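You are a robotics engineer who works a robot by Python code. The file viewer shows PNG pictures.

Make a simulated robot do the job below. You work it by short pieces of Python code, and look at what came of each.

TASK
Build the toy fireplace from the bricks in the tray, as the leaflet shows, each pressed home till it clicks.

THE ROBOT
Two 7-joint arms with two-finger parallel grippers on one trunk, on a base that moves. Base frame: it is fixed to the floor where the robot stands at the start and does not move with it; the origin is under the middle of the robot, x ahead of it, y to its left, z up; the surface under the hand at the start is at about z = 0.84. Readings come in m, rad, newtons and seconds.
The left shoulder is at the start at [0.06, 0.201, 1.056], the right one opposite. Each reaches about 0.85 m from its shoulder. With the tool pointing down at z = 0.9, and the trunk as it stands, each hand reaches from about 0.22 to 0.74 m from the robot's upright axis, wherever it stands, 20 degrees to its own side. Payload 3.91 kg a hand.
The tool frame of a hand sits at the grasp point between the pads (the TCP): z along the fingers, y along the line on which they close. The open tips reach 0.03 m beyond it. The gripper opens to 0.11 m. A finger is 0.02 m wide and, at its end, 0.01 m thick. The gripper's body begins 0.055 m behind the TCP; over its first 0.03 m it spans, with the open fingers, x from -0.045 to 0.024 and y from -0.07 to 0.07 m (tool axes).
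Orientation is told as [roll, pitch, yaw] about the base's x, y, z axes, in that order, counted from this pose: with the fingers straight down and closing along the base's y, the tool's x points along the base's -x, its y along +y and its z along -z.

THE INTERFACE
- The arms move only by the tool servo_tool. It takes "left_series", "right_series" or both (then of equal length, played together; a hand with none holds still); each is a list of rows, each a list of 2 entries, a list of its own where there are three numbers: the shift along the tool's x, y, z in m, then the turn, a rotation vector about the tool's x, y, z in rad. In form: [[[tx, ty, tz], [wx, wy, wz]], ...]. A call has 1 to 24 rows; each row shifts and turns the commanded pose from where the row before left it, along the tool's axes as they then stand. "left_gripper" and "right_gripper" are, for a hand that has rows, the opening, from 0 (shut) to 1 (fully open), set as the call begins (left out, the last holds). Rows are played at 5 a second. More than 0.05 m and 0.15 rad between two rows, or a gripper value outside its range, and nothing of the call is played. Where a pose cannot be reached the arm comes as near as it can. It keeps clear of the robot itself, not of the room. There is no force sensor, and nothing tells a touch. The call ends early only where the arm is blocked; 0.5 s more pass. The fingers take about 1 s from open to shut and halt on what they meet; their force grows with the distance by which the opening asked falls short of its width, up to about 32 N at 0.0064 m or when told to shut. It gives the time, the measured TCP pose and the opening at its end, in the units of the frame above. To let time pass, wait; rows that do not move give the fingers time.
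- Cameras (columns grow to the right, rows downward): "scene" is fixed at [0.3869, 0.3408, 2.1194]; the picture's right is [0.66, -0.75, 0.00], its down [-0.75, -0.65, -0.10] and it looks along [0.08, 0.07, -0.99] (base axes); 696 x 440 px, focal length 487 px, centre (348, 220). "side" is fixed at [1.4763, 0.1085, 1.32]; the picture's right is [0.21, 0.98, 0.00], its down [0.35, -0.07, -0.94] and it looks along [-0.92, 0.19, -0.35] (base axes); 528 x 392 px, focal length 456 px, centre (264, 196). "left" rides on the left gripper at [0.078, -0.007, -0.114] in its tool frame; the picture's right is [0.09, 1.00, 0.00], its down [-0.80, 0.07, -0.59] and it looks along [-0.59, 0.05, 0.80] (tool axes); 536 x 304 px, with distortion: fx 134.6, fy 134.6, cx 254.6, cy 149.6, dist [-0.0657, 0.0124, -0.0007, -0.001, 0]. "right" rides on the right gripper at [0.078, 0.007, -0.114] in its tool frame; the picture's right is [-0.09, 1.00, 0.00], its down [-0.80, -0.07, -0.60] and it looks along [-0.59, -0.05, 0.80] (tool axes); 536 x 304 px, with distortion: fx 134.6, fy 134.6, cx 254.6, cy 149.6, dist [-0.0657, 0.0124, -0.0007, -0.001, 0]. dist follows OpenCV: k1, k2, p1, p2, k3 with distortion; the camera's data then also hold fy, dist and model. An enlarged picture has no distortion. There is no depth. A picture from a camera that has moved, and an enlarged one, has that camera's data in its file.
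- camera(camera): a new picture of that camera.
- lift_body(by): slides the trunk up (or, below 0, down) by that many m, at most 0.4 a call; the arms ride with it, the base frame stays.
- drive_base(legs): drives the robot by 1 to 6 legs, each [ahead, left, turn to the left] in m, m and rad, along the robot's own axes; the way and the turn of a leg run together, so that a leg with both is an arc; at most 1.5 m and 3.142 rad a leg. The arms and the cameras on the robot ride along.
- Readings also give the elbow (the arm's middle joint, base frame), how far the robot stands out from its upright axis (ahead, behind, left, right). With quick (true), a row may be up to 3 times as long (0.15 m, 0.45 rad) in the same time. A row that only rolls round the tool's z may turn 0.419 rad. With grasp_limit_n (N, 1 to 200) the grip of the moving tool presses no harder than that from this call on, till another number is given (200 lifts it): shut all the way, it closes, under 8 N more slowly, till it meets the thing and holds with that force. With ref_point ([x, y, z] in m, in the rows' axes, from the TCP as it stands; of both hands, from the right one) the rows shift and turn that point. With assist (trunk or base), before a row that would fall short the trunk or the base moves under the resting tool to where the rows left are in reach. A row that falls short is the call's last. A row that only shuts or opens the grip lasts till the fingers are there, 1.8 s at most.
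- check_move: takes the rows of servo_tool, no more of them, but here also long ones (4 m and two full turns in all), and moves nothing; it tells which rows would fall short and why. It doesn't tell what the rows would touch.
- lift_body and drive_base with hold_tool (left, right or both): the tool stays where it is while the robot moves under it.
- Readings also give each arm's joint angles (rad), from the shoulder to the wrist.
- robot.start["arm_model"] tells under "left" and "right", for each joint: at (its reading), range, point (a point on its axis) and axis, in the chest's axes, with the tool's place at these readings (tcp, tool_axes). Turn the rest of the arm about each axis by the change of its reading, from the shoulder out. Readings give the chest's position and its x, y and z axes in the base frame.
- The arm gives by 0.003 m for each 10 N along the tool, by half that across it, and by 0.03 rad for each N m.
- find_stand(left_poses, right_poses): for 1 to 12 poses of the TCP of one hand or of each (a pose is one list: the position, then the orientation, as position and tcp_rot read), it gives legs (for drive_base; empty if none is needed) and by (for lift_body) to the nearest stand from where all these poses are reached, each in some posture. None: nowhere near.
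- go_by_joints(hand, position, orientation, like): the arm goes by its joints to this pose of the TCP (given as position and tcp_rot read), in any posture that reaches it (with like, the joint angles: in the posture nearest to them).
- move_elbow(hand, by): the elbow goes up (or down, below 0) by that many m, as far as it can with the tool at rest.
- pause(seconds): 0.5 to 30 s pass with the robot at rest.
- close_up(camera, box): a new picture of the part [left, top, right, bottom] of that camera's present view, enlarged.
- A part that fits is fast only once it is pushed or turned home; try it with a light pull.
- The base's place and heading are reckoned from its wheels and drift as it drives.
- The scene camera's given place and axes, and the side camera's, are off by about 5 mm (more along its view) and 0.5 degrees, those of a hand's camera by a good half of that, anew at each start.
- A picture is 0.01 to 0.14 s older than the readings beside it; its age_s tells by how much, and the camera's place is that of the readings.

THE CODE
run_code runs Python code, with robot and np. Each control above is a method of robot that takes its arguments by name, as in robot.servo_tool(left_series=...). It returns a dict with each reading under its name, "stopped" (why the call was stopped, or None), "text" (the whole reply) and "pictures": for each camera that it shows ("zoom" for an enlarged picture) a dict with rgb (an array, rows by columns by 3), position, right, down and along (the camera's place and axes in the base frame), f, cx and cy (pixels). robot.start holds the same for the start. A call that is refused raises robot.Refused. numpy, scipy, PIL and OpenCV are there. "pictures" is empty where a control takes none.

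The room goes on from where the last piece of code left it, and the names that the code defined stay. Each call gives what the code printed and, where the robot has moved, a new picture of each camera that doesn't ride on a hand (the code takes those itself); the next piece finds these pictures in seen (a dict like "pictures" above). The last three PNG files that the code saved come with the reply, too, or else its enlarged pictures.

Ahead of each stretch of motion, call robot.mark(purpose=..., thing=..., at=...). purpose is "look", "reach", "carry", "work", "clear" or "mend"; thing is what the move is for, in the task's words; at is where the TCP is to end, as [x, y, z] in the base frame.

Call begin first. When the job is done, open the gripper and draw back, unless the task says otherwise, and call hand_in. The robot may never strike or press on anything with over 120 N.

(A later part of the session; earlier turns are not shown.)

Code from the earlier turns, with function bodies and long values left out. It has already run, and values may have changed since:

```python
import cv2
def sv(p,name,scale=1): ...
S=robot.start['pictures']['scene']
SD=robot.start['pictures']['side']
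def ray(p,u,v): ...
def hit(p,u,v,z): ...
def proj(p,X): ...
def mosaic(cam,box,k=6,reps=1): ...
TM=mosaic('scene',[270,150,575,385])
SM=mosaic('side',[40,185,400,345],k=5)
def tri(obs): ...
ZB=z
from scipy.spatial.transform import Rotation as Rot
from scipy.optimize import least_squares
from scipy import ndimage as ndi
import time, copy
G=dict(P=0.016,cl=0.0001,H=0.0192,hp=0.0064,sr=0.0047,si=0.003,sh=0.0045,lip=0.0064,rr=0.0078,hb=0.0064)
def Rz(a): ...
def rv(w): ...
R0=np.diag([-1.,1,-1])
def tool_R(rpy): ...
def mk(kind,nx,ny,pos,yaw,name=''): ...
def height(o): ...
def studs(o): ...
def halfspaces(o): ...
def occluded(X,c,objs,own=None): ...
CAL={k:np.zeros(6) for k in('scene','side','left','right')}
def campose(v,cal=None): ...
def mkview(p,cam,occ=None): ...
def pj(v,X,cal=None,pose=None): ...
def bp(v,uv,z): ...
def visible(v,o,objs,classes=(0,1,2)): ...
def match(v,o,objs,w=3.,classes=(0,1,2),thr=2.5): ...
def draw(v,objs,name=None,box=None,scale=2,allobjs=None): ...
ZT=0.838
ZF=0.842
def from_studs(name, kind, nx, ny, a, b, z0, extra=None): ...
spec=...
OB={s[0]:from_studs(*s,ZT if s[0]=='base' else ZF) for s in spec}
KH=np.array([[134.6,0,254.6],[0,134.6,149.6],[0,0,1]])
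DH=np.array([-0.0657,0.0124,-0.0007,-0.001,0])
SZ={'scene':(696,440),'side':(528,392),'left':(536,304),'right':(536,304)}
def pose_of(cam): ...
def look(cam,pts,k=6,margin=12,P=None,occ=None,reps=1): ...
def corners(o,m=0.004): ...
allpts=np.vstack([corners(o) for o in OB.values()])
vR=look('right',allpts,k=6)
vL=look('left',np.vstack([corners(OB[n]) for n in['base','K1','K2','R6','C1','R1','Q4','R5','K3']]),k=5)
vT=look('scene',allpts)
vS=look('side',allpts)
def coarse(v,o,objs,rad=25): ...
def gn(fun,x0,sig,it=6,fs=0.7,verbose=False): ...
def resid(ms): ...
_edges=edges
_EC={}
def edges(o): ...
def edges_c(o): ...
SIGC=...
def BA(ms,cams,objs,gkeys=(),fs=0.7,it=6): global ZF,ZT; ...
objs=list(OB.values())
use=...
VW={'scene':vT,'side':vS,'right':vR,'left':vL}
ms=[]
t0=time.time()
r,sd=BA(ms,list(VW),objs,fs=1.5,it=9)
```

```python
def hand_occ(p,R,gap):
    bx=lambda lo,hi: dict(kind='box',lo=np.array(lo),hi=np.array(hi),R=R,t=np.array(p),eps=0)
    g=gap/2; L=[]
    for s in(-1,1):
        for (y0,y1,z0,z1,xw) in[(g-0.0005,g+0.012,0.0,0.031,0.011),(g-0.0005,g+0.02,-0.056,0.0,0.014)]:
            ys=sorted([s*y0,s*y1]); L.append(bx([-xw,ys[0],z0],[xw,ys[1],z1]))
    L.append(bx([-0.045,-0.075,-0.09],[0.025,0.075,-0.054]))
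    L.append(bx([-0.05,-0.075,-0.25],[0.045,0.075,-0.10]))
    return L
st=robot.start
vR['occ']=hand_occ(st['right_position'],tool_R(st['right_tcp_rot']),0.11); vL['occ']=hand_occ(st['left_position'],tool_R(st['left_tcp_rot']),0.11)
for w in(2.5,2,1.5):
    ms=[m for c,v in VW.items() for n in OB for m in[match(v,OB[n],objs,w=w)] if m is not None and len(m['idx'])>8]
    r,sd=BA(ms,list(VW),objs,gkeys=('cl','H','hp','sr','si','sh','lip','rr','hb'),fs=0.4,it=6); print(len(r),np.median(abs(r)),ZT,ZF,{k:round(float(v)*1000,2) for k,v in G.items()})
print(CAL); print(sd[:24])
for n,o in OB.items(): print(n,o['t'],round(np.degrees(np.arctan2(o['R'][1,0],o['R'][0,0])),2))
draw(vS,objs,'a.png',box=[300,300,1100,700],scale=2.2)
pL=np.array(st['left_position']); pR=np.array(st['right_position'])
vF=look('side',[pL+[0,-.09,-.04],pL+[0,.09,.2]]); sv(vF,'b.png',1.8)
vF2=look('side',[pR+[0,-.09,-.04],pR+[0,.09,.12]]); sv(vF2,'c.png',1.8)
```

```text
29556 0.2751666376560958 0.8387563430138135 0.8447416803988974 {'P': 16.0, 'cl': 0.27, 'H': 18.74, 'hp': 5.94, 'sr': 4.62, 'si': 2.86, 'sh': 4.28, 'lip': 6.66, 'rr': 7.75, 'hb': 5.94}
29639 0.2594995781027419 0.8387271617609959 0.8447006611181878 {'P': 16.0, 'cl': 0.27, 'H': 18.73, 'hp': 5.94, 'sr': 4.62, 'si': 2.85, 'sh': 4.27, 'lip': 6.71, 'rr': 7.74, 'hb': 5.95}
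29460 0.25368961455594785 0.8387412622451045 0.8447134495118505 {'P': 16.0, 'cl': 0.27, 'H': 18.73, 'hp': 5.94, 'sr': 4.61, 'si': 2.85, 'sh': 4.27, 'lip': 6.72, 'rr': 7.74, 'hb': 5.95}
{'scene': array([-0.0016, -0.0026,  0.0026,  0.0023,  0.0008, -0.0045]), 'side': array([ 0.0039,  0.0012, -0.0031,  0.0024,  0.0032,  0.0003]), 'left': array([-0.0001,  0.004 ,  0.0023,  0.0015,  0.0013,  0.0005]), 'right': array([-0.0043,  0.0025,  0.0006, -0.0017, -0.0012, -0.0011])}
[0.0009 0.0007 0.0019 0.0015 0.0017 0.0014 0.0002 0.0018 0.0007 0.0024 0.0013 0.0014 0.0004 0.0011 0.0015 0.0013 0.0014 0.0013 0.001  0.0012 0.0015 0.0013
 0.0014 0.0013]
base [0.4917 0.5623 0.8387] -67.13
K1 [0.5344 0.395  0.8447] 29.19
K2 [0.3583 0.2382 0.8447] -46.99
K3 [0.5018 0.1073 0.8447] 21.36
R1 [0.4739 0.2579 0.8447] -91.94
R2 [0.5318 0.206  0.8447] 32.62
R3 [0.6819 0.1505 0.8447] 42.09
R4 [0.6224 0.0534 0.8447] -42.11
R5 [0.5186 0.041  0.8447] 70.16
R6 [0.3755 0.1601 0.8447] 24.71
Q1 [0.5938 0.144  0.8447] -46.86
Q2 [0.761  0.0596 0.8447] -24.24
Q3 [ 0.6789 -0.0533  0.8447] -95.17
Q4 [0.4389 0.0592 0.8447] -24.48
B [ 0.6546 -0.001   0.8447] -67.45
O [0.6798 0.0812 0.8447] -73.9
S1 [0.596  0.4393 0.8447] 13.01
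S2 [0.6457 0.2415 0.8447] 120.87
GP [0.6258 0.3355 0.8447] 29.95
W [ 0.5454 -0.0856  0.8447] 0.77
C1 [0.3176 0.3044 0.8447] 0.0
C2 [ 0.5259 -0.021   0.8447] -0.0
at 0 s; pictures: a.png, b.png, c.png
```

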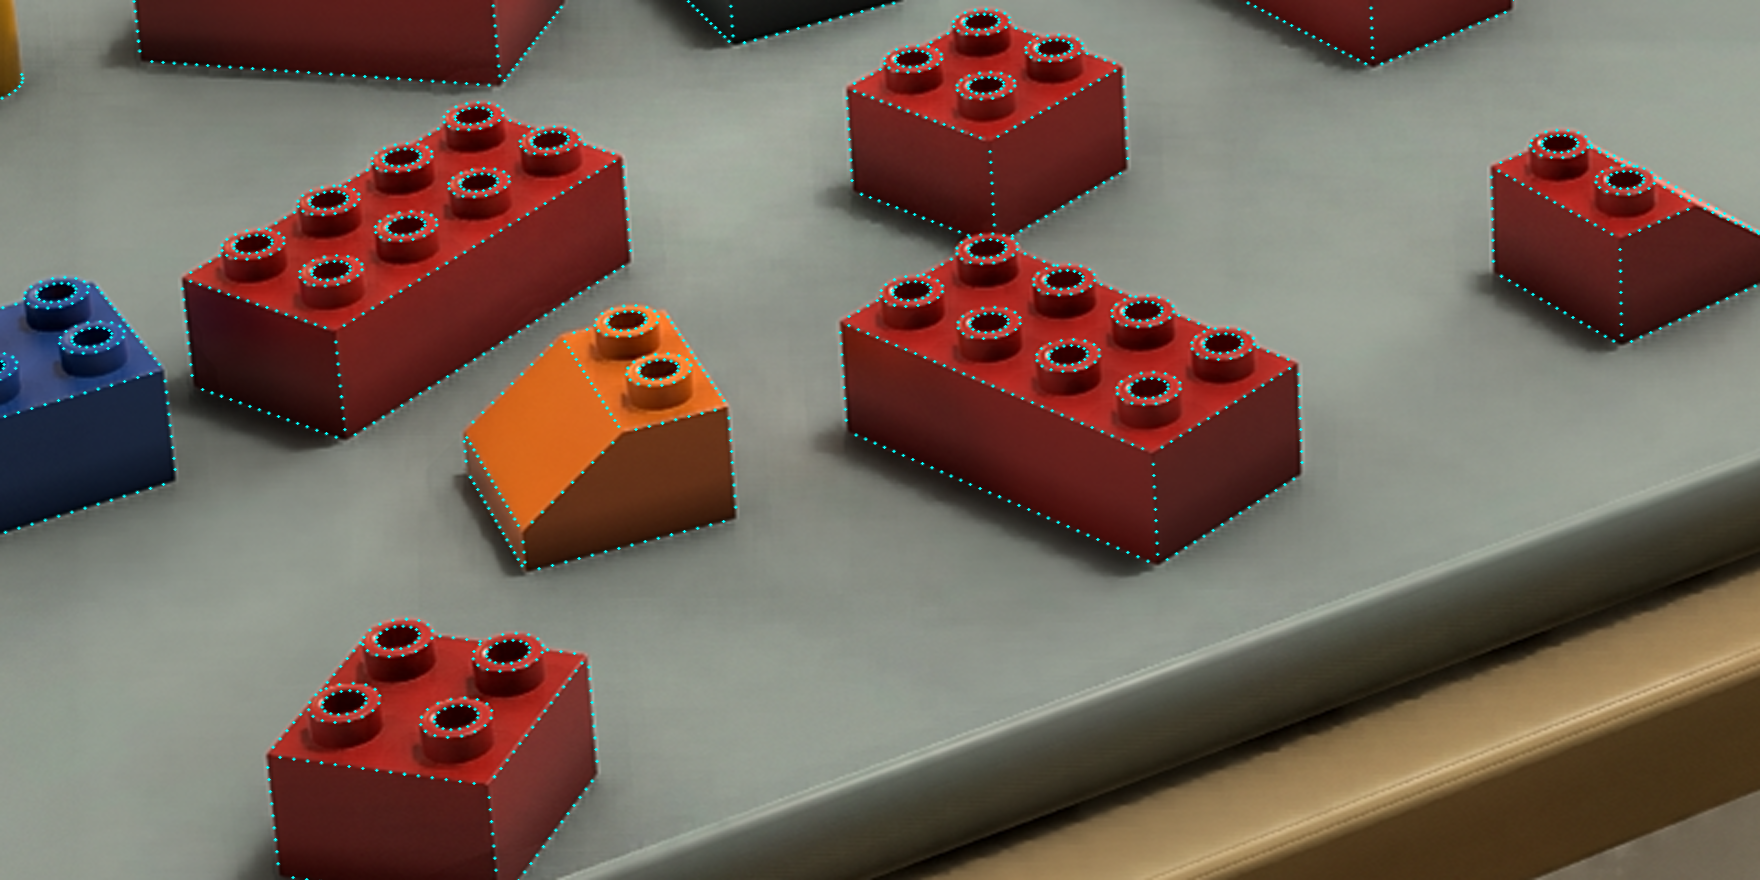

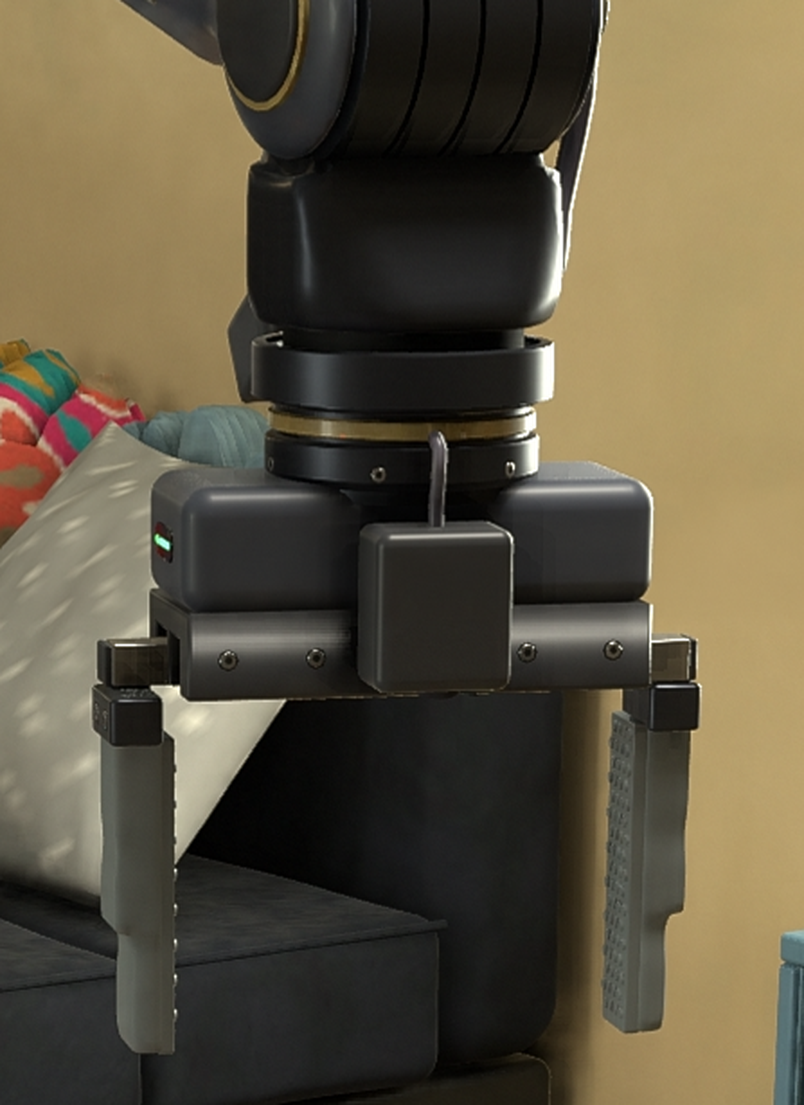

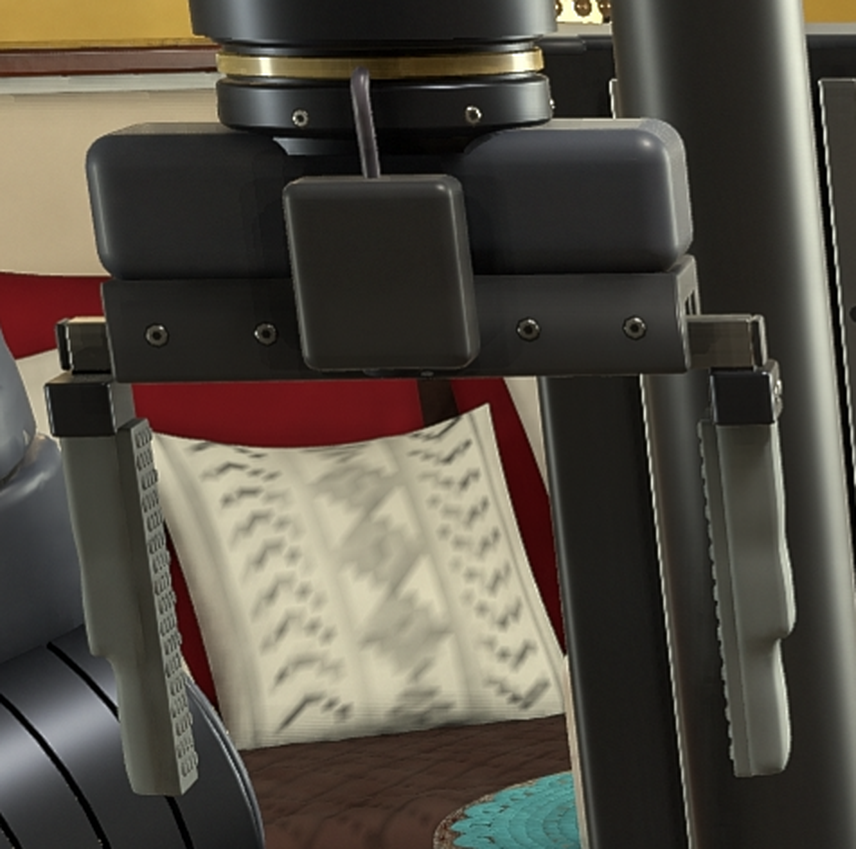

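```python
vB=mkview(ZB,'scene'); vS0=mkview(S,'scene')
for z in(0.2,0.25,0.3,0.35):
    a=bp(vB,(688/2,188/2),z); b=bp(vB,(1132/2,675/2),z); print(z,a,b)
for z in (0.3,):
    for uv in [(162,620),(200,530),(480,195),(560,150),(640,143),(780,195),(1130,490),(1180,600),(1170,730),(1110,815)]:
        p=bp(vB,(uv[0]/2,uv[1]/2),z); print(uv,p,np.hypot(*p[:2]))
for uv in [(560,120),(500,170),(230,480),(880,230),(1110,440)]:
    print('skirt',uv,[ (np.round(p[:2],3),round(np.hypot(*p[:2]),3)) for z in(0.05,0.15,0.22) for p in[bp(vB,(uv[0]/2,uv[1]/2),z)]])
e1=bp(vB,(372/2,58/2),ZT); e2=bp(vB,(1391/2,390/2),ZT); d=(e2-e1)/np.linalg.norm(e2-e1); nT=np.array([-d[1],d[0],0]); print(e1,e2,nT,e1@nT)
print([bp(vS0,uv,0.9) for uv in[(219,246),(241,179)]], bp(vS0,(219,246),ZT), bp(vS0,(241,179),ZT))
print('leaflet top right',tri([(S,209.5,175),(SD,362,110)]),tri([(S,209.5,175),(SD,391,106)]))
vLf=look('side',[[0.3,0.7,0.84],[0.5,0.8,0.84],[0.3,0.7,1.2],[0.3,1.2,1.2]],k=2.5); sv(vLf,'a.png',1.5)
```

```text
0.2 [0.1932 0.1561 0.2   ] [ 0.1539 -0.2105  0.2   ]
0.25 [0.1983 0.1609 0.25  ] [ 0.16   -0.1962  0.25  ]
0.3 [0.2033 0.1656 0.3   ] [ 0.1661 -0.182   0.3   ]
0.35 [0.2084 0.1703 0.35  ] [ 0.1722 -0.1677  0.35  ]
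(162, 620) [-0.1544  0.2295  0.3   ] 0.2766128902199734
(200, 530) [-0.1059  0.2455  0.3   ] 0.2673316947897019
(480, 195) [0.1262 0.2485 0.3   ] 0.2787430009603332
(560, 150) [0.1729 0.2315 0.3   ] 0.28895263018591705
(640, 143) [0.2043 0.2011 0.3   ] 0.2866848580208892
(780, 195) [0.2333 0.1254 0.3   ] 0.264900549848352
(1130, 490) [ 0.2391 -0.1189  0.3   ] 0.2670117596412777
(1180, 600) [ 0.2128 -0.1762  0.3   ] 0.27631148279284634
(1170, 730) [ 0.1577 -0.2157  0.3   ] 0.2671692087158241
(1110, 815) [ 0.1031 -0.2198  0.3   ] 0.24276393306930466
skirt (560, 120) [(array([0.157, 0.229]), np.float64(0.278)), (array([0.168, 0.234]), np.float64(0.288)), (array([0.176, 0.238]), np.float64(0.296))]
skirt (500, 170) [(array([0.11 , 0.237]), np.float64(0.261)), (array([0.123, 0.242]), np.float64(0.271)), (array([0.133, 0.245]), np.float64(0.279))]
skirt (230, 480) [(array([-0.139,  0.239]), np.float64(0.276)), (array([-0.114,  0.244]), np.float64(0.269)), (array([-0.096,  0.247]), np.float64(0.265))]
skirt (880, 230) [(array([0.237, 0.036]), np.float64(0.239)), (array([0.244, 0.05 ]), np.float64(0.249)), (array([0.249, 0.061]), np.float64(0.256))]
skirt (1110, 440) [(array([ 0.233, -0.153]), np.float64(0.279)), (array([ 0.241, -0.129]), np.float64(0.273)), (array([ 0.246, -0.113]), np.float64(0.271))]
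[0.2149 0.3406 0.8387] [ 0.3765 -0.0349  0.8387] [0.9186 0.3952 0.    ] 0.33202931626677934
[array([0.2152, 0.6214, 0.9   ]), array([0.378 , 0.6945, 0.9   ])] [0.2066 0.6356 0.8387] [0.3775 0.7123 0.8387]
leaflet top right (array([0.3327, 0.6555, 1.1109]), [array([ 8.4, 14.9]), array([13. , -3.5])]) (array([0.3454, 0.6926, 1.1123]), [array([-0.6, -1.2]), array([-1.1,  0.3])])
at 0 s; pictures: a.png
```

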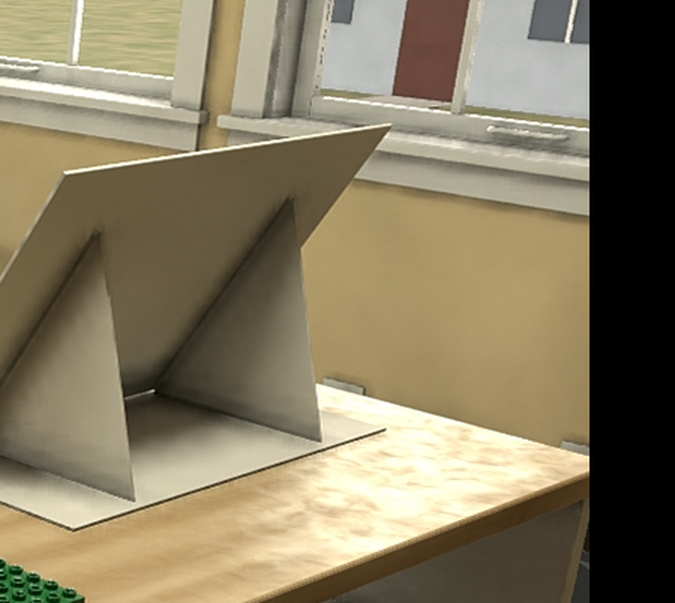

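```python
print(vT['rgb'].shape,vS['rgb'].shape)
vTT=look('scene',[[0.27,0.35,0.85],[0.62,0.5,0.85],[0.87,0,0.85],[0.48,-0.2,0.85]],margin=30)
vSS=look('side',[[0.27,0.35,0.86],[0.63,0.51,0.84],[0.87,0,0.84],[0.48,-0.2,0.86]],margin=30)
def ortho(v,z,u0,u1,v0,v1,res=0.0004):
    us=np.arange(u0,u1,res); vs=np.arange(v1,v0,-res); U,V=np.meshgrid(us,vs)
    X=U[...,None]*uT+V[...,None]*nT+np.array([0,0,z]); q=pj(v,X).astype(np.float32)
    return cv2.remap(v['rgb'],q[...,0],q[...,1],cv2.INTER_CUBIC)
uT=np.array([nT[1],-nT[0],0])
sv(vSS,'a.png',0.9); sv(vTT,'b.png',0.9)
```

```text
(1266, 1680, 3) (750, 1990, 3)
at 0 s; pictures: a.png, b.png
```

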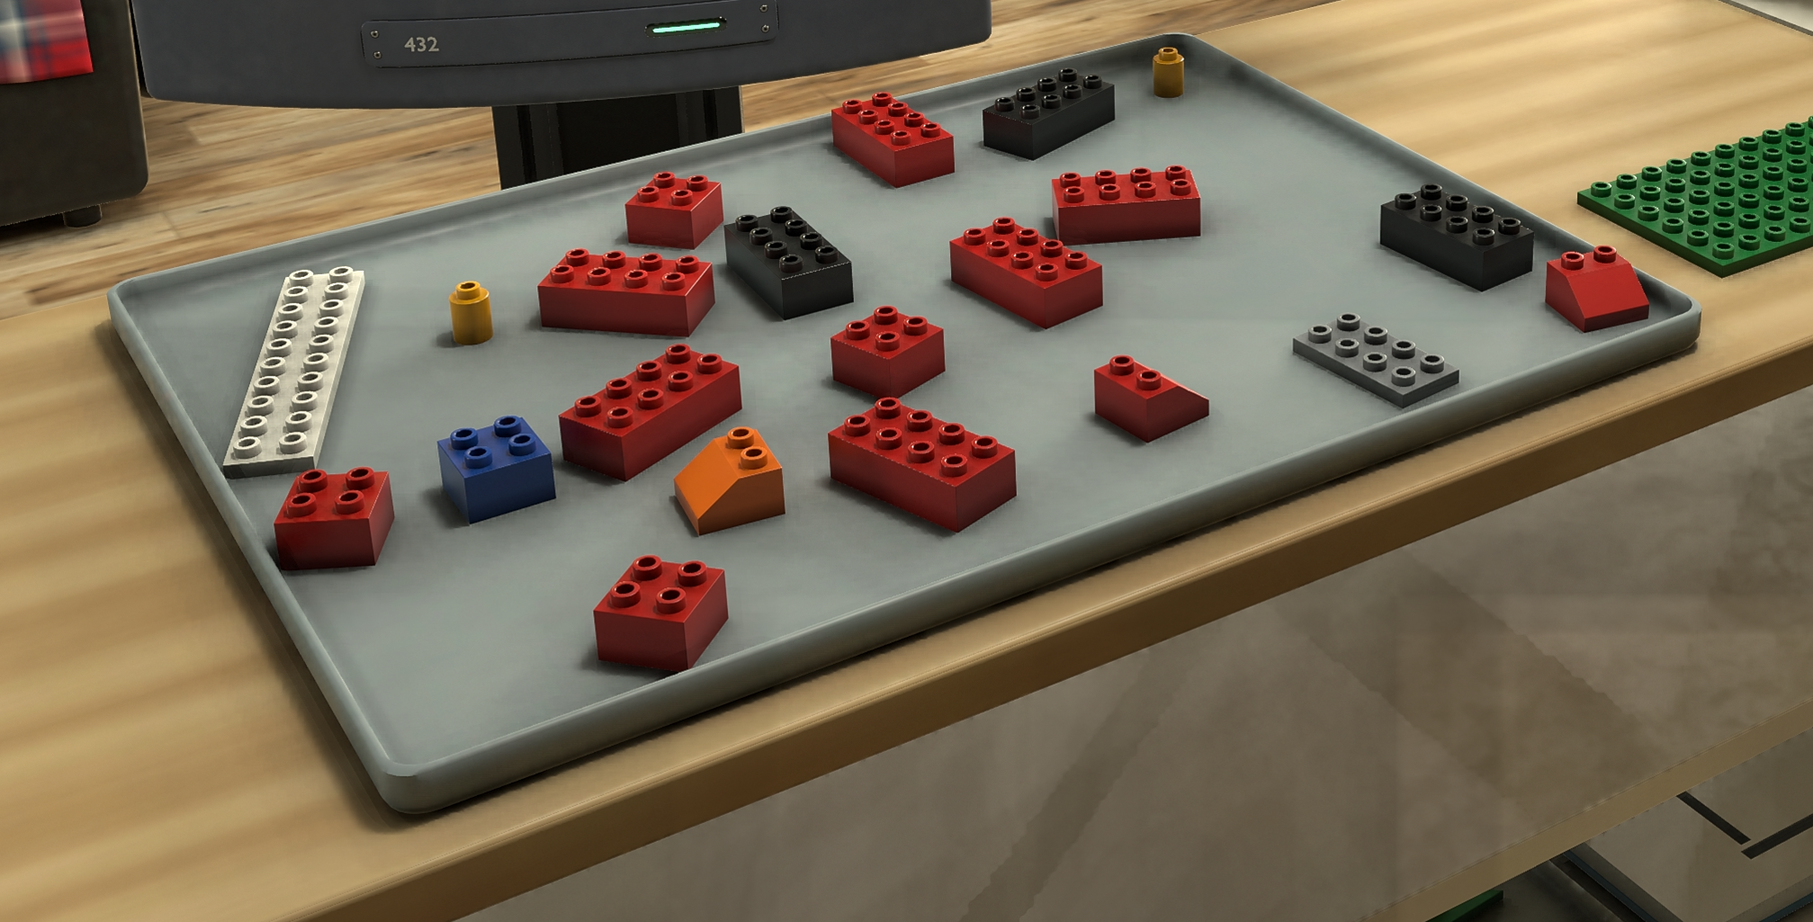

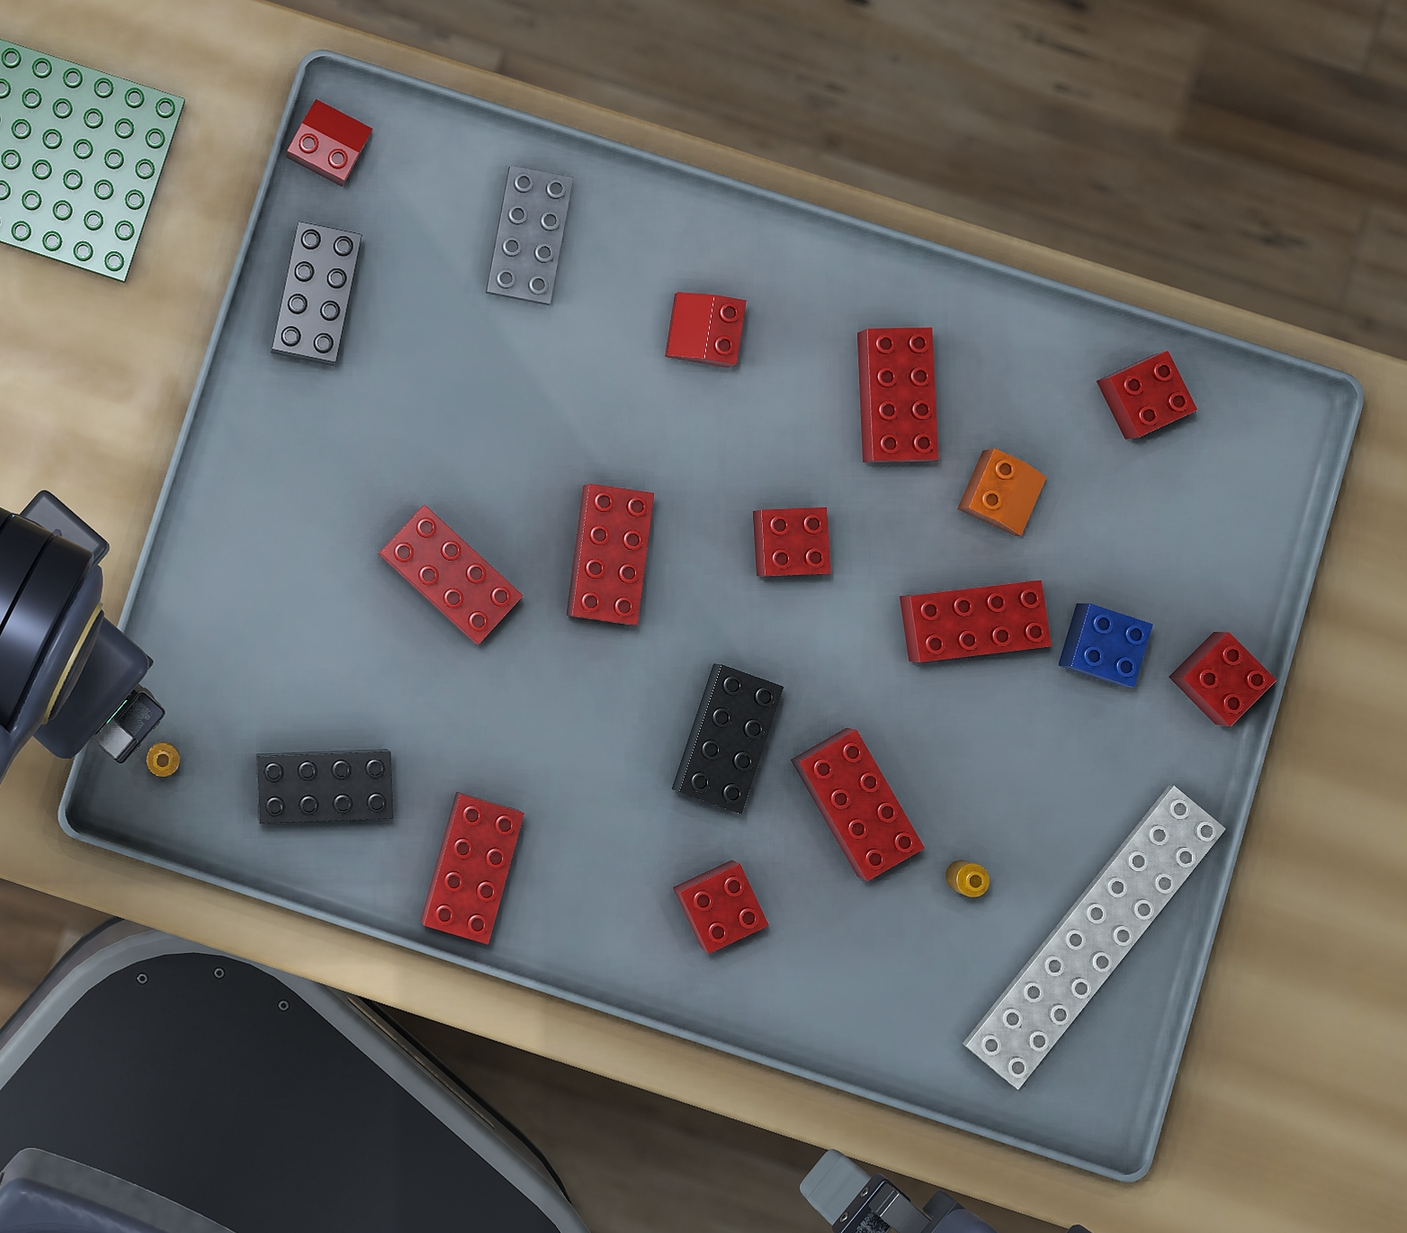

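```python
def tri2(obs):
    f=lambda X: np.concatenate([pj(v,X)-np.array(uv) for v,uv in obs])
    s=least_squares(f,[0.5,0.2,0.85]); return s.x,np.round(s.fun,1)
def uvz(X): X=np.asarray(X); return np.stack([X@uT,X@nT,X[...,2]],-1)
for a,b in[((314,56),(1694,303)),((1355,384),(400,770)),((1143,1173),(113,289)),((66,828),(1178,35))]:
    X,e=tri2([(vTT,np.array(a)/0.9),(vSS,np.array(b)/0.9)]); print(X,uvz(X),e)
for n,o in OB.items(): 
    c=uvz(corners(o,0)); print(n,uvz(o['t'])[:2],c.min(0)[:2],c.max(0)[:2])
im=ortho(vTT,0.856,-0.22,0.38,0.34,0.79); sv(im,'a.png')
```

```text
[0.6223 0.4719 0.8576] [-0.1876  0.7581  0.8576] [ 0.4  0.7  0.7 -0.1]
[ 0.8307 -0.0141  0.8556] [0.3413 0.7575 0.8556] [2.4 2.  1.9 0.4]
[ 0.4743 -0.1688  0.8559] [0.3425 0.3689 0.8559] [-0.7 -0.5 -0.8 -0.2]
[0.2624 0.3183 0.8548] [-0.1887  0.3669  0.8548] [-0.7 -0.9 -1.3 -0. ]
base [-0.3222  0.6738] [-0.4025  0.6253] [-0.2418  0.7224]
K1 [-0.1516  0.647 ] [-0.1709  0.6135] [-0.1324  0.6805]
K2 [-0.0772  0.4233] [-0.1127  0.3974] [-0.0417  0.4492]
K3 [0.0998 0.5034] [0.0827 0.4709] [0.1168 0.5359]
R1 [-0.0496  0.5373] [-0.0854  0.5092] [-0.0139  0.5654]
R2 [0.0209 0.5699] [-0.0001  0.5358] [0.0419 0.6041]
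R3 [0.1312 0.6858] [0.1057 0.6504] [0.1567 0.7213]
R4 [0.1969 0.5929] [0.1612 0.565 ] [0.2327 0.6207]
R5 [0.1673 0.4926] [0.133 0.459] [0.2016 0.5261]
R6 [0.0014 0.4082] [-0.0154  0.3758] [0.0182 0.4406]
Q1 [0.1024 0.6023] [0.0819 0.5819] [0.1229 0.6228]
Q2 [0.246  0.7226] [0.2234 0.7   ] [0.2686 0.7452]
Q3 [0.3173 0.6026] [0.2956 0.5809] [0.339  0.6243]
Q4 [0.1191 0.4266] [0.0964 0.404 ] [0.1417 0.4492]
B [0.2596 0.6009] [0.2434 0.5847] [0.2758 0.6171]
O [0.1941 0.6566] [0.1762 0.6387] [0.212  0.6744]
S1 [-0.168   0.7211] [-0.1866  0.7025] [-0.1494  0.7397]
S2 [0.0333 0.6886] [0.0153 0.6707] [0.0513 0.7066]
GP [-0.0609  0.7074] [-0.0805  0.6738] [-0.0413  0.7411]
W [0.2942 0.4672] [0.2488 0.3872] [0.3396 0.5472]
C1 [-0.1541  0.412 ] [-0.1646  0.4015] [-0.1436  0.4225]
C2 [0.2271 0.4748] [0.2166 0.4643] [0.2376 0.4853]
at 0 s; pictures: a.png
```

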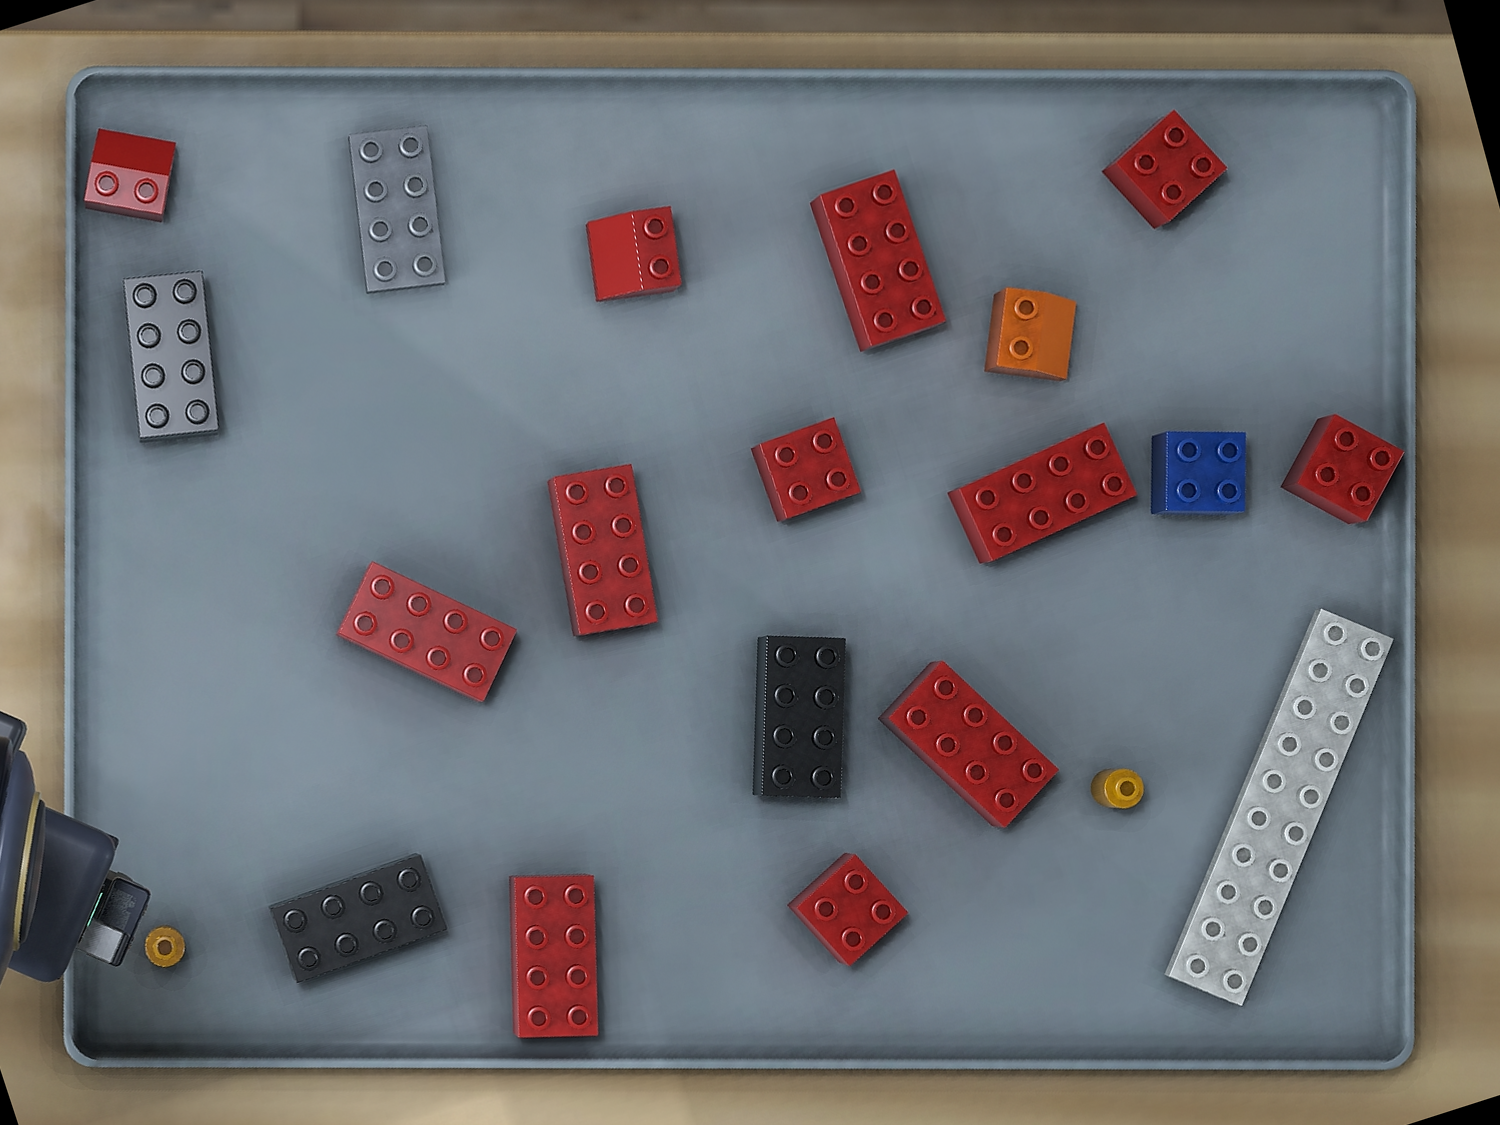

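```python
B0=OB['base']; PH=0.0192
def slot(ci,cj,lev,B=None):
    B=B or OB['base']
    return B['t']+B['R']@np.array([(ci-4.5)*0.016,(cj-2.5)*0.016,0.0062+lev*PH])
def yawof(o): return np.arctan2(o['R'][1,0],o['R'][0,0])
yb=yawof(B0); D=np.radians
picks={'K1':29,'K2':133,'K3':21,'R1':-2,'R2':123,'R3':42,'R4':138,'R5':70,'R6':25,'Q1':43,'Q2':66,'Q3':85,'Q4':66,'O':106,'S1':13,'S2':-59,'GP':30,'C1':60,'C2':23}
poses=[(n,np.r_[OB[n]['t'][:2],z,0,0,D(y)]) for n,y in picks.items() for z in(0.88,)]
poses+=[('Wnear',np.r_[(OB['W']['t']-OB['W']['R'][:,0]*0.076)[:2],0.876,0,0,D(0.8)]),('Wnear2',np.r_[(OB['W']['t']-OB['W']['R'][:,0]*0.076)[:2],0.876,0,0,D(180.8)])]
poses+=[('Q2hi',np.r_[OB['Q2']['t'][:2],0.95,0,0,D(66)]),('K2hi',np.r_[OB['K2']['t'][:2],0.96,0,0,D(133)]),('R6hi',np.r_[OB['R6']['t'][:2],0.96,0,0,D(25)])]
for nm,(ci,cj,l,y) in dict(a=(2.5,4.5,0,113),b=(1.5,4.5,4.5,113),c=(4.5,4.5,6.5,113),d=(1.5,2.5,0,23),e=(9,2.5,3,113),f=(9,2.5,3,-67)).items():
    poses.append((nm,np.r_[slot(ci,cj,l)+[0,0,0.038],0,0,D(y)]))
def equiv(p,th):
    c=np.array([0.0039,0.0014,0]); q=p.copy(); q[:3]=c+Rz(-th)@(p[:3]-c); q[5]=(p[5]-th+np.pi)%(2*np.pi)-np.pi; return q
for th in(0,-0.55):
    for n,p in poses:
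        if th==0 and n not in('Q2','R3','Q3','b'): continue
        r=robot.find_stand(left_poses=[equiv(p,th).tolist()]); print(th,n,r.get('legs'),r.get('by'))
print(r['text'])
```

```text
0 R3 [[0.075, -0.15, 0.0], [0.0, 0.0, -0.262]] 0.0
0 Q2 [[0.075, -0.15, 0.0], [0.0, 0.0, -0.524]] 0.0
0 Q3 [[0.075, -0.15, 0.0], [0.0, 0.0, -0.262]] 0.0
0 b [[-0.075, 0.225, 0.0], [0.0, 0.0, -0.262]] 0.0
-0.55 K1 [] 0.0
-0.55 K2 [] 0.0
-0.55 K3 [] 0.0
-0.55 R1 [] 0.0
-0.55 R2 [] 0.0
-0.55 R3 [] 0.0
-0.55 R4 [] 0.0
-0.55 R5 [] 0.0
-0.55 R6 [] 0.0
-0.55 Q1 [] 0.0
-0.55 Q2 [[0.0, 0.075, 0.0], [0.0, 0.0, -0.524]] -0.1
-0.55 Q3 [[0.0, 0.0, -0.262]] 0.0
-0.55 Q4 [] 0.0
-0.55 O [] 0.0
-0.55 S1 [[0.0, 0.075, 0.0]] 0.0
-0.55 S2 [] 0.0
-0.55 GP [] 0.0
-0.55 C1 [] 0.0
-0.55 C2 [] 0.0
-0.55 Wnear [] 0.0
-0.55 Wnear2 [] 0.0
-0.55 Q2hi [[0.0, 0.0, -0.524]] 0.0
-0.55 K2hi [] 0.0
-0.55 R6hi [] 0.0
-0.55 a [[0.0, 0.075, 0.0]] 0.0
-0.55 b [[0.0, 0.075, 0.0]] 0.0
-0.55 c [[0.0, 0.075, 0.0]] 0.0
-0.55 d [[0.0, 0.075, 0.0]] 0.0
-0.55 e [] 0.0
-0.55 f [] 0.0
legs: []
by: 0.0
at 0 s; pictures: scene, side
```

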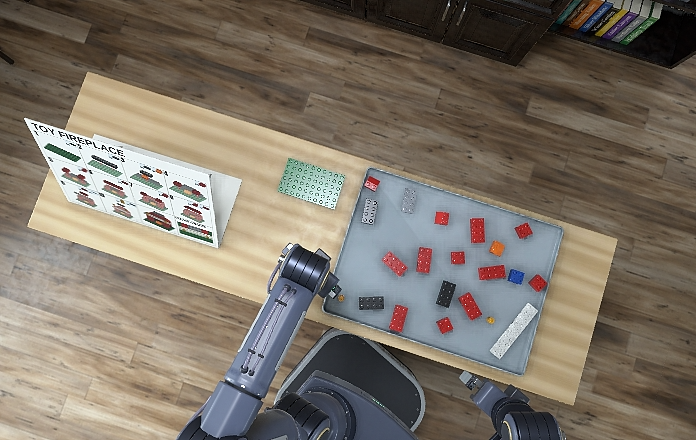

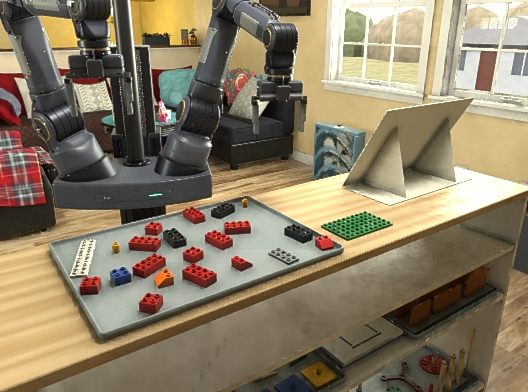

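```python
def row_to(p0,Ra,p1,Rb): return [(Ra.T@(np.asarray(p1)-p0)).tolist(),Rot.from_matrix(Ra.T@Rb).as_rotvec().tolist()]
p0=np.array(st['left_position']); Ra=tool_R(st['left_tcp_rot'])
sh=np.array([0.0594,0.2009,1.056])
for n,p in poses:
    if n in('Q2','Q2hi','Q3','S1','a','b','c','d','K2','K2hi','R6','C1','Wnear2','f'):
        q=equiv(p,-0.55)
        r=robot.check_move(left_series=[row_to(p0,Ra,q[:3],tool_R(q[3:]))]); print(n,round(np.linalg.norm(q[:3]+[0,0,.205]-sh),3),r['text'])
for az in (30,90):
  for dist in(0.61,0.62,0.63,0.64,0.65):
    q=np.r_[sh[:2]+dist*np.array([np.cos(D(az)),np.sin(D(az))]),0.88]
    r=robot.check_move(left_series=[row_to(p0,Ra,q,tool_R([0,0,D(az+40)]))]); print(az,dist,r['text'])
```

```text
K2 0.226 every row is in reach
R6 0.223 every row is in reach
Q2 0.612 every row is in reach
Q3 0.56 every row is in reach
S1 0.532 every row is in reach
C1 0.231 every row is in reach
Wnear2 0.389 every row is in reach
Q2hi 0.619 every row is in reach
K2hi 0.249 every row is in reach
a 0.582 every row is in reach
b 0.601 every row is in reach
c 0.587 every row is in reach
d 0.563 every row is in reach
f 0.515 every row is in reach
30 0.61 every row is in reach
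30 0.62 every row is in reach
30 0.63 every row is in reach
30 0.64 every row is in reach
30 0.65 every row is in reach
90 0.61 every row is in reach
90 0.62 every row is in reach
90 0.63 every row is in reach
90 0.64 every row is in reach
90 0.65 every row is in reach
at 0 s; pictures: scene, side
```

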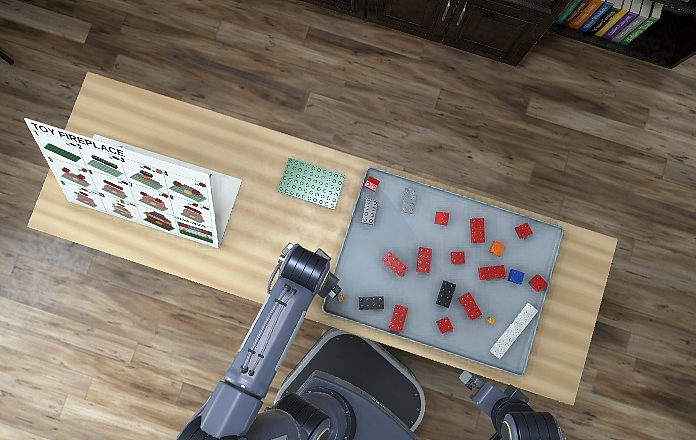

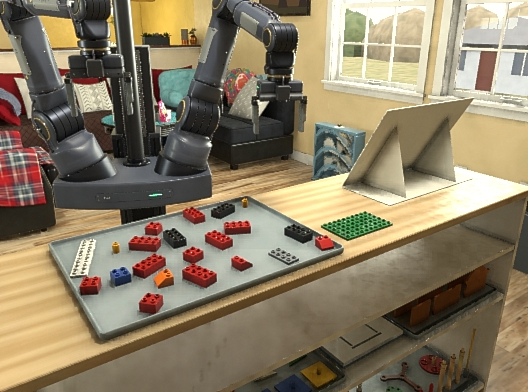

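```python
LOG=[]
def rd(r):
    global ST
    ST=dict(p=np.array(r['left_position']),R=tool_R(r['left_tcp_rot']),rpy=np.array(r['left_tcp_rot']),gap=r['left_finger_gap'],q=np.array(r['left_joint angles']),t=r['t'],stopped=r['stopped'],chest=np.array(r['chest position']),elbow=np.array(r['left_elbow']))
    LOG.append(ST); return ST
robot.mark(purpose='reach',thing='black 2x4 brick',at=[float(OB['K3']['t'][0]),float(OB['K3']['t'][1]),0.883])
r=robot.drive_base(legs=[[0,0,-0.55]]); print(r['text']); rd(r); print(r['pictures'].keys())
```

```text
t: 1.8
left_position: [0.4859, 0.1691, 1.0855]
left_tcp_rot: [0.002, 0.005, -0.531]
left_finger_gap: 0.1102
left_joint angles: [0.213, -0.056, -0.127, 1.791, -0.349, 1.304, -0.264]
left_elbow: [0.1921, 0.248, 1.3772]
right_position: [0.3056, -0.2204, 1.1531]
right_tcp_rot: [-0.001, 0.004, -0.531]
right_finger_gap: 0.1099
right_joint angles: [-0.742, 0.33, -0.068, 1.539, -0.25, 1.497, 0.723]
right_elbow: [0.0018, -0.2798, 1.3824]
trunk travel left (down, up): [-0.5, 0.09]
robot x, y, heading: [0.0009, -0.0022, -0.53]
stands out: [0.429, 0.287, 0.462, 0.313]
chest position: [0.0004, 0.0, 1.0556]
chest axes: [[0.8623, -0.5064, -0.0012], [0.5064, 0.8623, -0.0006], [0.0013, -0.0001, 1.0]]
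dict_keys([])
at 2 s; pictures: scene, side
```

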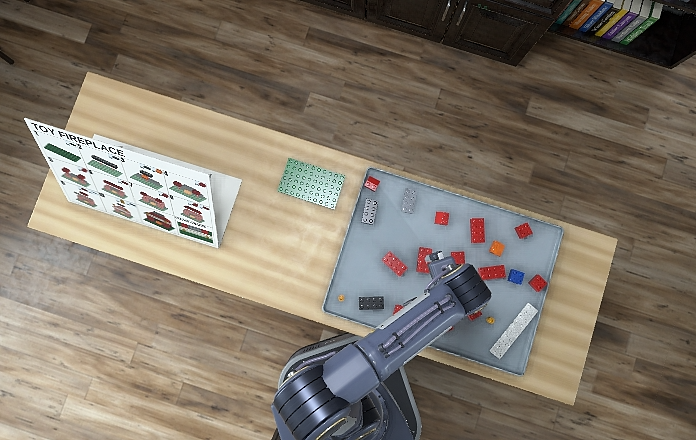

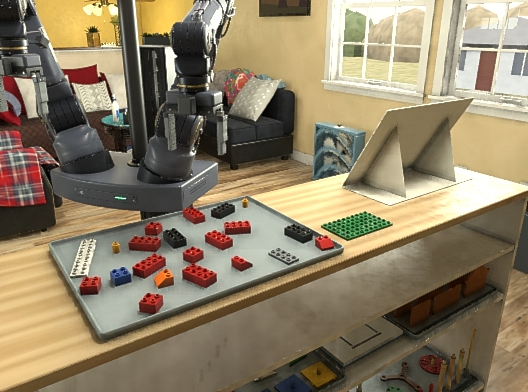

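```python
def hand_occ(p,R,gap):
    bx=lambda lo,hi: dict(kind='box',lo=np.array(lo),hi=np.array(hi),R=R,t=np.array(p),eps=0)
    g=gap/2; L=[]
    for s in(-1,1):
        for (y0,y1,z0,z1,xw) in[(g-0.001,g+0.013,0.0,0.0315,0.012),(g-0.001,g+0.02,-0.056,0.004,0.014)]:
            ys=sorted([s*y0,s*y1]); L.append(bx([-xw,ys[0],z0],[xw,ys[1],z1]))
    L.append(bx([-0.045,-0.075,-0.09],[0.025,0.075,-0.054]))
    L.append(bx([-0.05,-0.075,-0.25],[0.045,0.075,-0.10]))
    return L
def hocc(): return hand_occ(ST['p'],ST['R'],ST['gap'])
P=pose_of('left'); sv(P,'a.png',2)
Rn=np.stack([P['right'],P['down'],P['along']],1)
print((P['position']-ST['p'])@ST['R'], ST['R'].T@Rn)
Ra0=tool_R(st['left_tcp_rot']); print((vL['position']-np.array(st['left_position']))@Ra0, Ra0.T@vL['Rn'])
names=['K2','R6','R1','R2','K3','Q4','R5','C1','K1']
v1=look('left',np.vstack([corners(OB[n]) for n in names]),k=5,P=P,occ=hocc()); v1['ST']=ST
print(v1['rgb'].shape); draw(v1,objs,'b.png',scale=1)
```

```text
[ 0.0784 -0.0068 -0.1127] [[ 0.0862 -0.8005 -0.593 ]
 [ 0.9962  0.0712  0.0486]
 [ 0.0033 -0.5951  0.8037]]
[ 0.0797 -0.007  -0.1118] [[ 0.089  -0.8004 -0.5928]
 [ 0.996   0.0721  0.0523]
 [ 0.0009 -0.5951  0.8037]]
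(1133, 965, 3)
at 2 s; pictures: a.png, b.png
```

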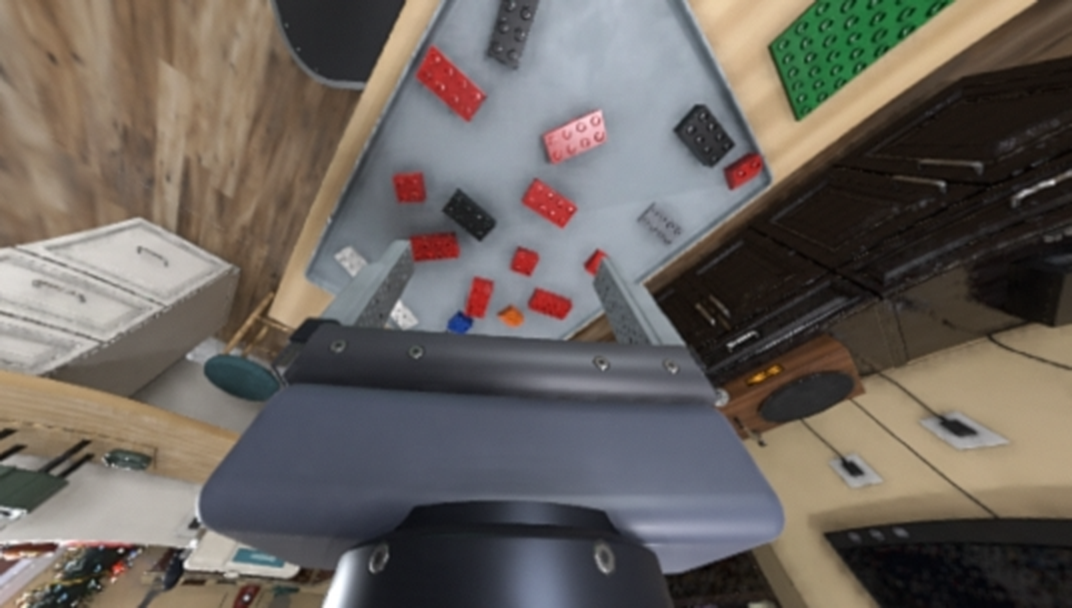

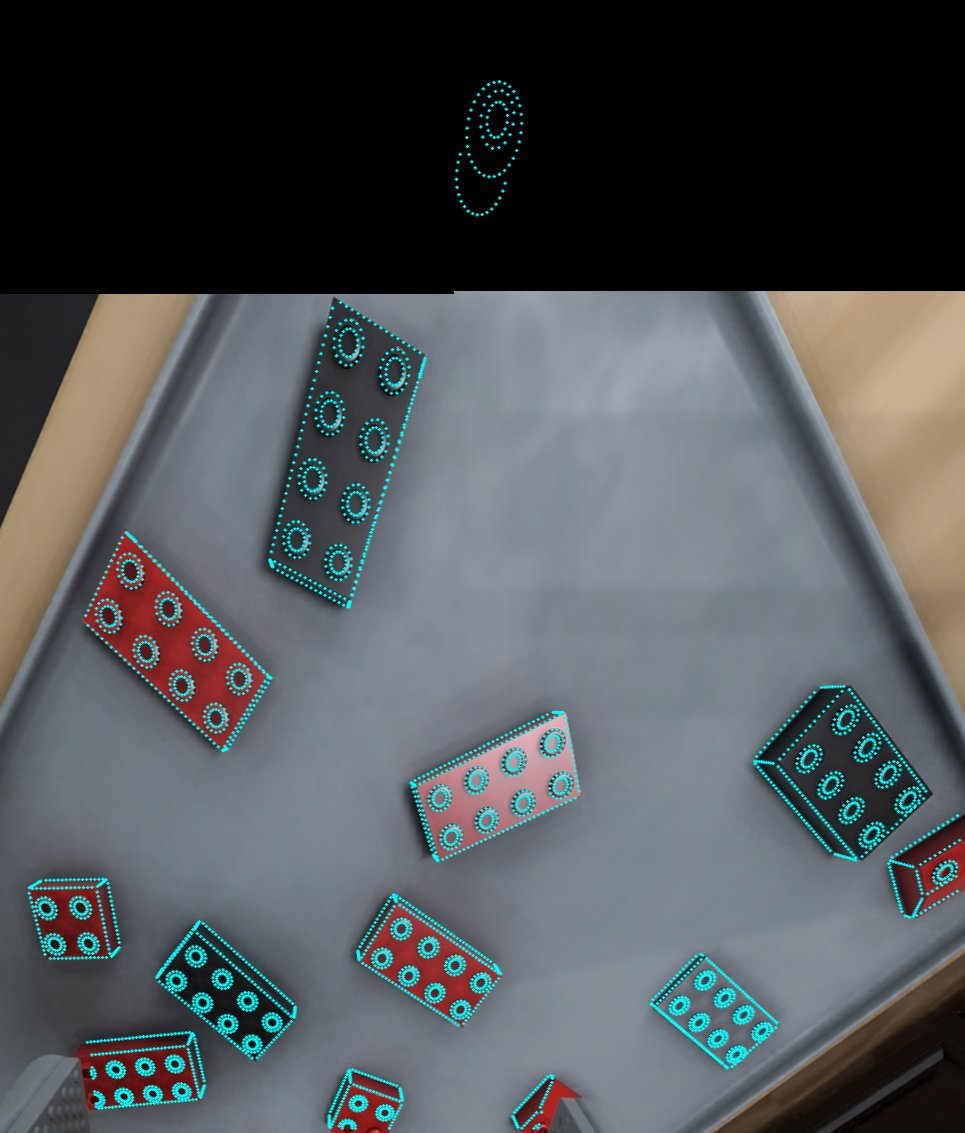

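```python
def valid_mask(v):
    if 'mask' not in v: v['mask']=ndi.binary_erosion(v['rgb'].max(2)>0,iterations=6,border_value=1) if (v['rgb'].max(2)==0).mean()>0.01 else None
    return v['mask']
_match=match
def match(v,o,objs,w=3.,classes=(0,1,2),thr=2.0):
    m=_match(v,o,objs,w,classes,thr)
    if m is None: return None
    mk_=valid_mask(v)
    if mk_ is not None and len(m['idx']):
        q=np.round(m['q']).astype(int); q[:,0]=np.clip(q[:,0],0,mk_.shape[1]-1); q[:,1]=np.clip(q[:,1],0,mk_.shape[0]-1); ok=mk_[q[:,1],q[:,0]]
        for k in('idx','n','q','w','C'): m[k]=m[k][ok]
    return m if len(m['idx'])>5 else None
def pnp(v,use,allo,ws=(5,3,2,1.5),sig=(.01,.005),verbose=True):
    """refine the view's own pose on the objects in use; returns world-frame change of the camera"""
    if 'Rn0' not in v: v['Rn0']=v['Rn'].copy(); v['pos0']=v['position'].copy()
    x=v.get('x',np.zeros(6))
    def setx(x): v['Rn']=rv(x[:3])@v['Rn0']; v['position']=v['pos0']+x[3:]
    for w in ws:
        ms=[m for o in use for m in[match(v,o,allo,w=w)] if m]
        def fun(x): setx(x); return resid(ms)
        x,r,sd=gn(fun,x,np.array([sig[0]]*3+[sig[1]]*3),it=6,fs=max(0.4,w/5)); setx(x)
    v['x']=x
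    if verbose: print('pnp rot mrad',x[:3]*1e3,'pos mm',x[3:]*1e3,'n',len(r),'med',np.round(np.median(abs(r)),2),'sd',sd*1e3)
    return x
pnp(v1,objs,objs)
pnp(vL,objs,objs)
```

```text
pnp rot mrad [-2.5302  0.2512 -1.2645] pos mm [ 0.0087  0.6415 -1.5119] n 3641 med 0.31 sd [0.5924 1.0031 0.1681 0.3466 0.2156 0.1257]
pnp rot mrad [-0.8507  1.7928  0.2841] pos mm [0.4104 0.4077 0.313 ] n 3396 med 0.38 sd [0.3655 0.9494 0.2888 0.3348 0.206  0.2166]
at 2 s; pictures: none, as the robot has not moved
```

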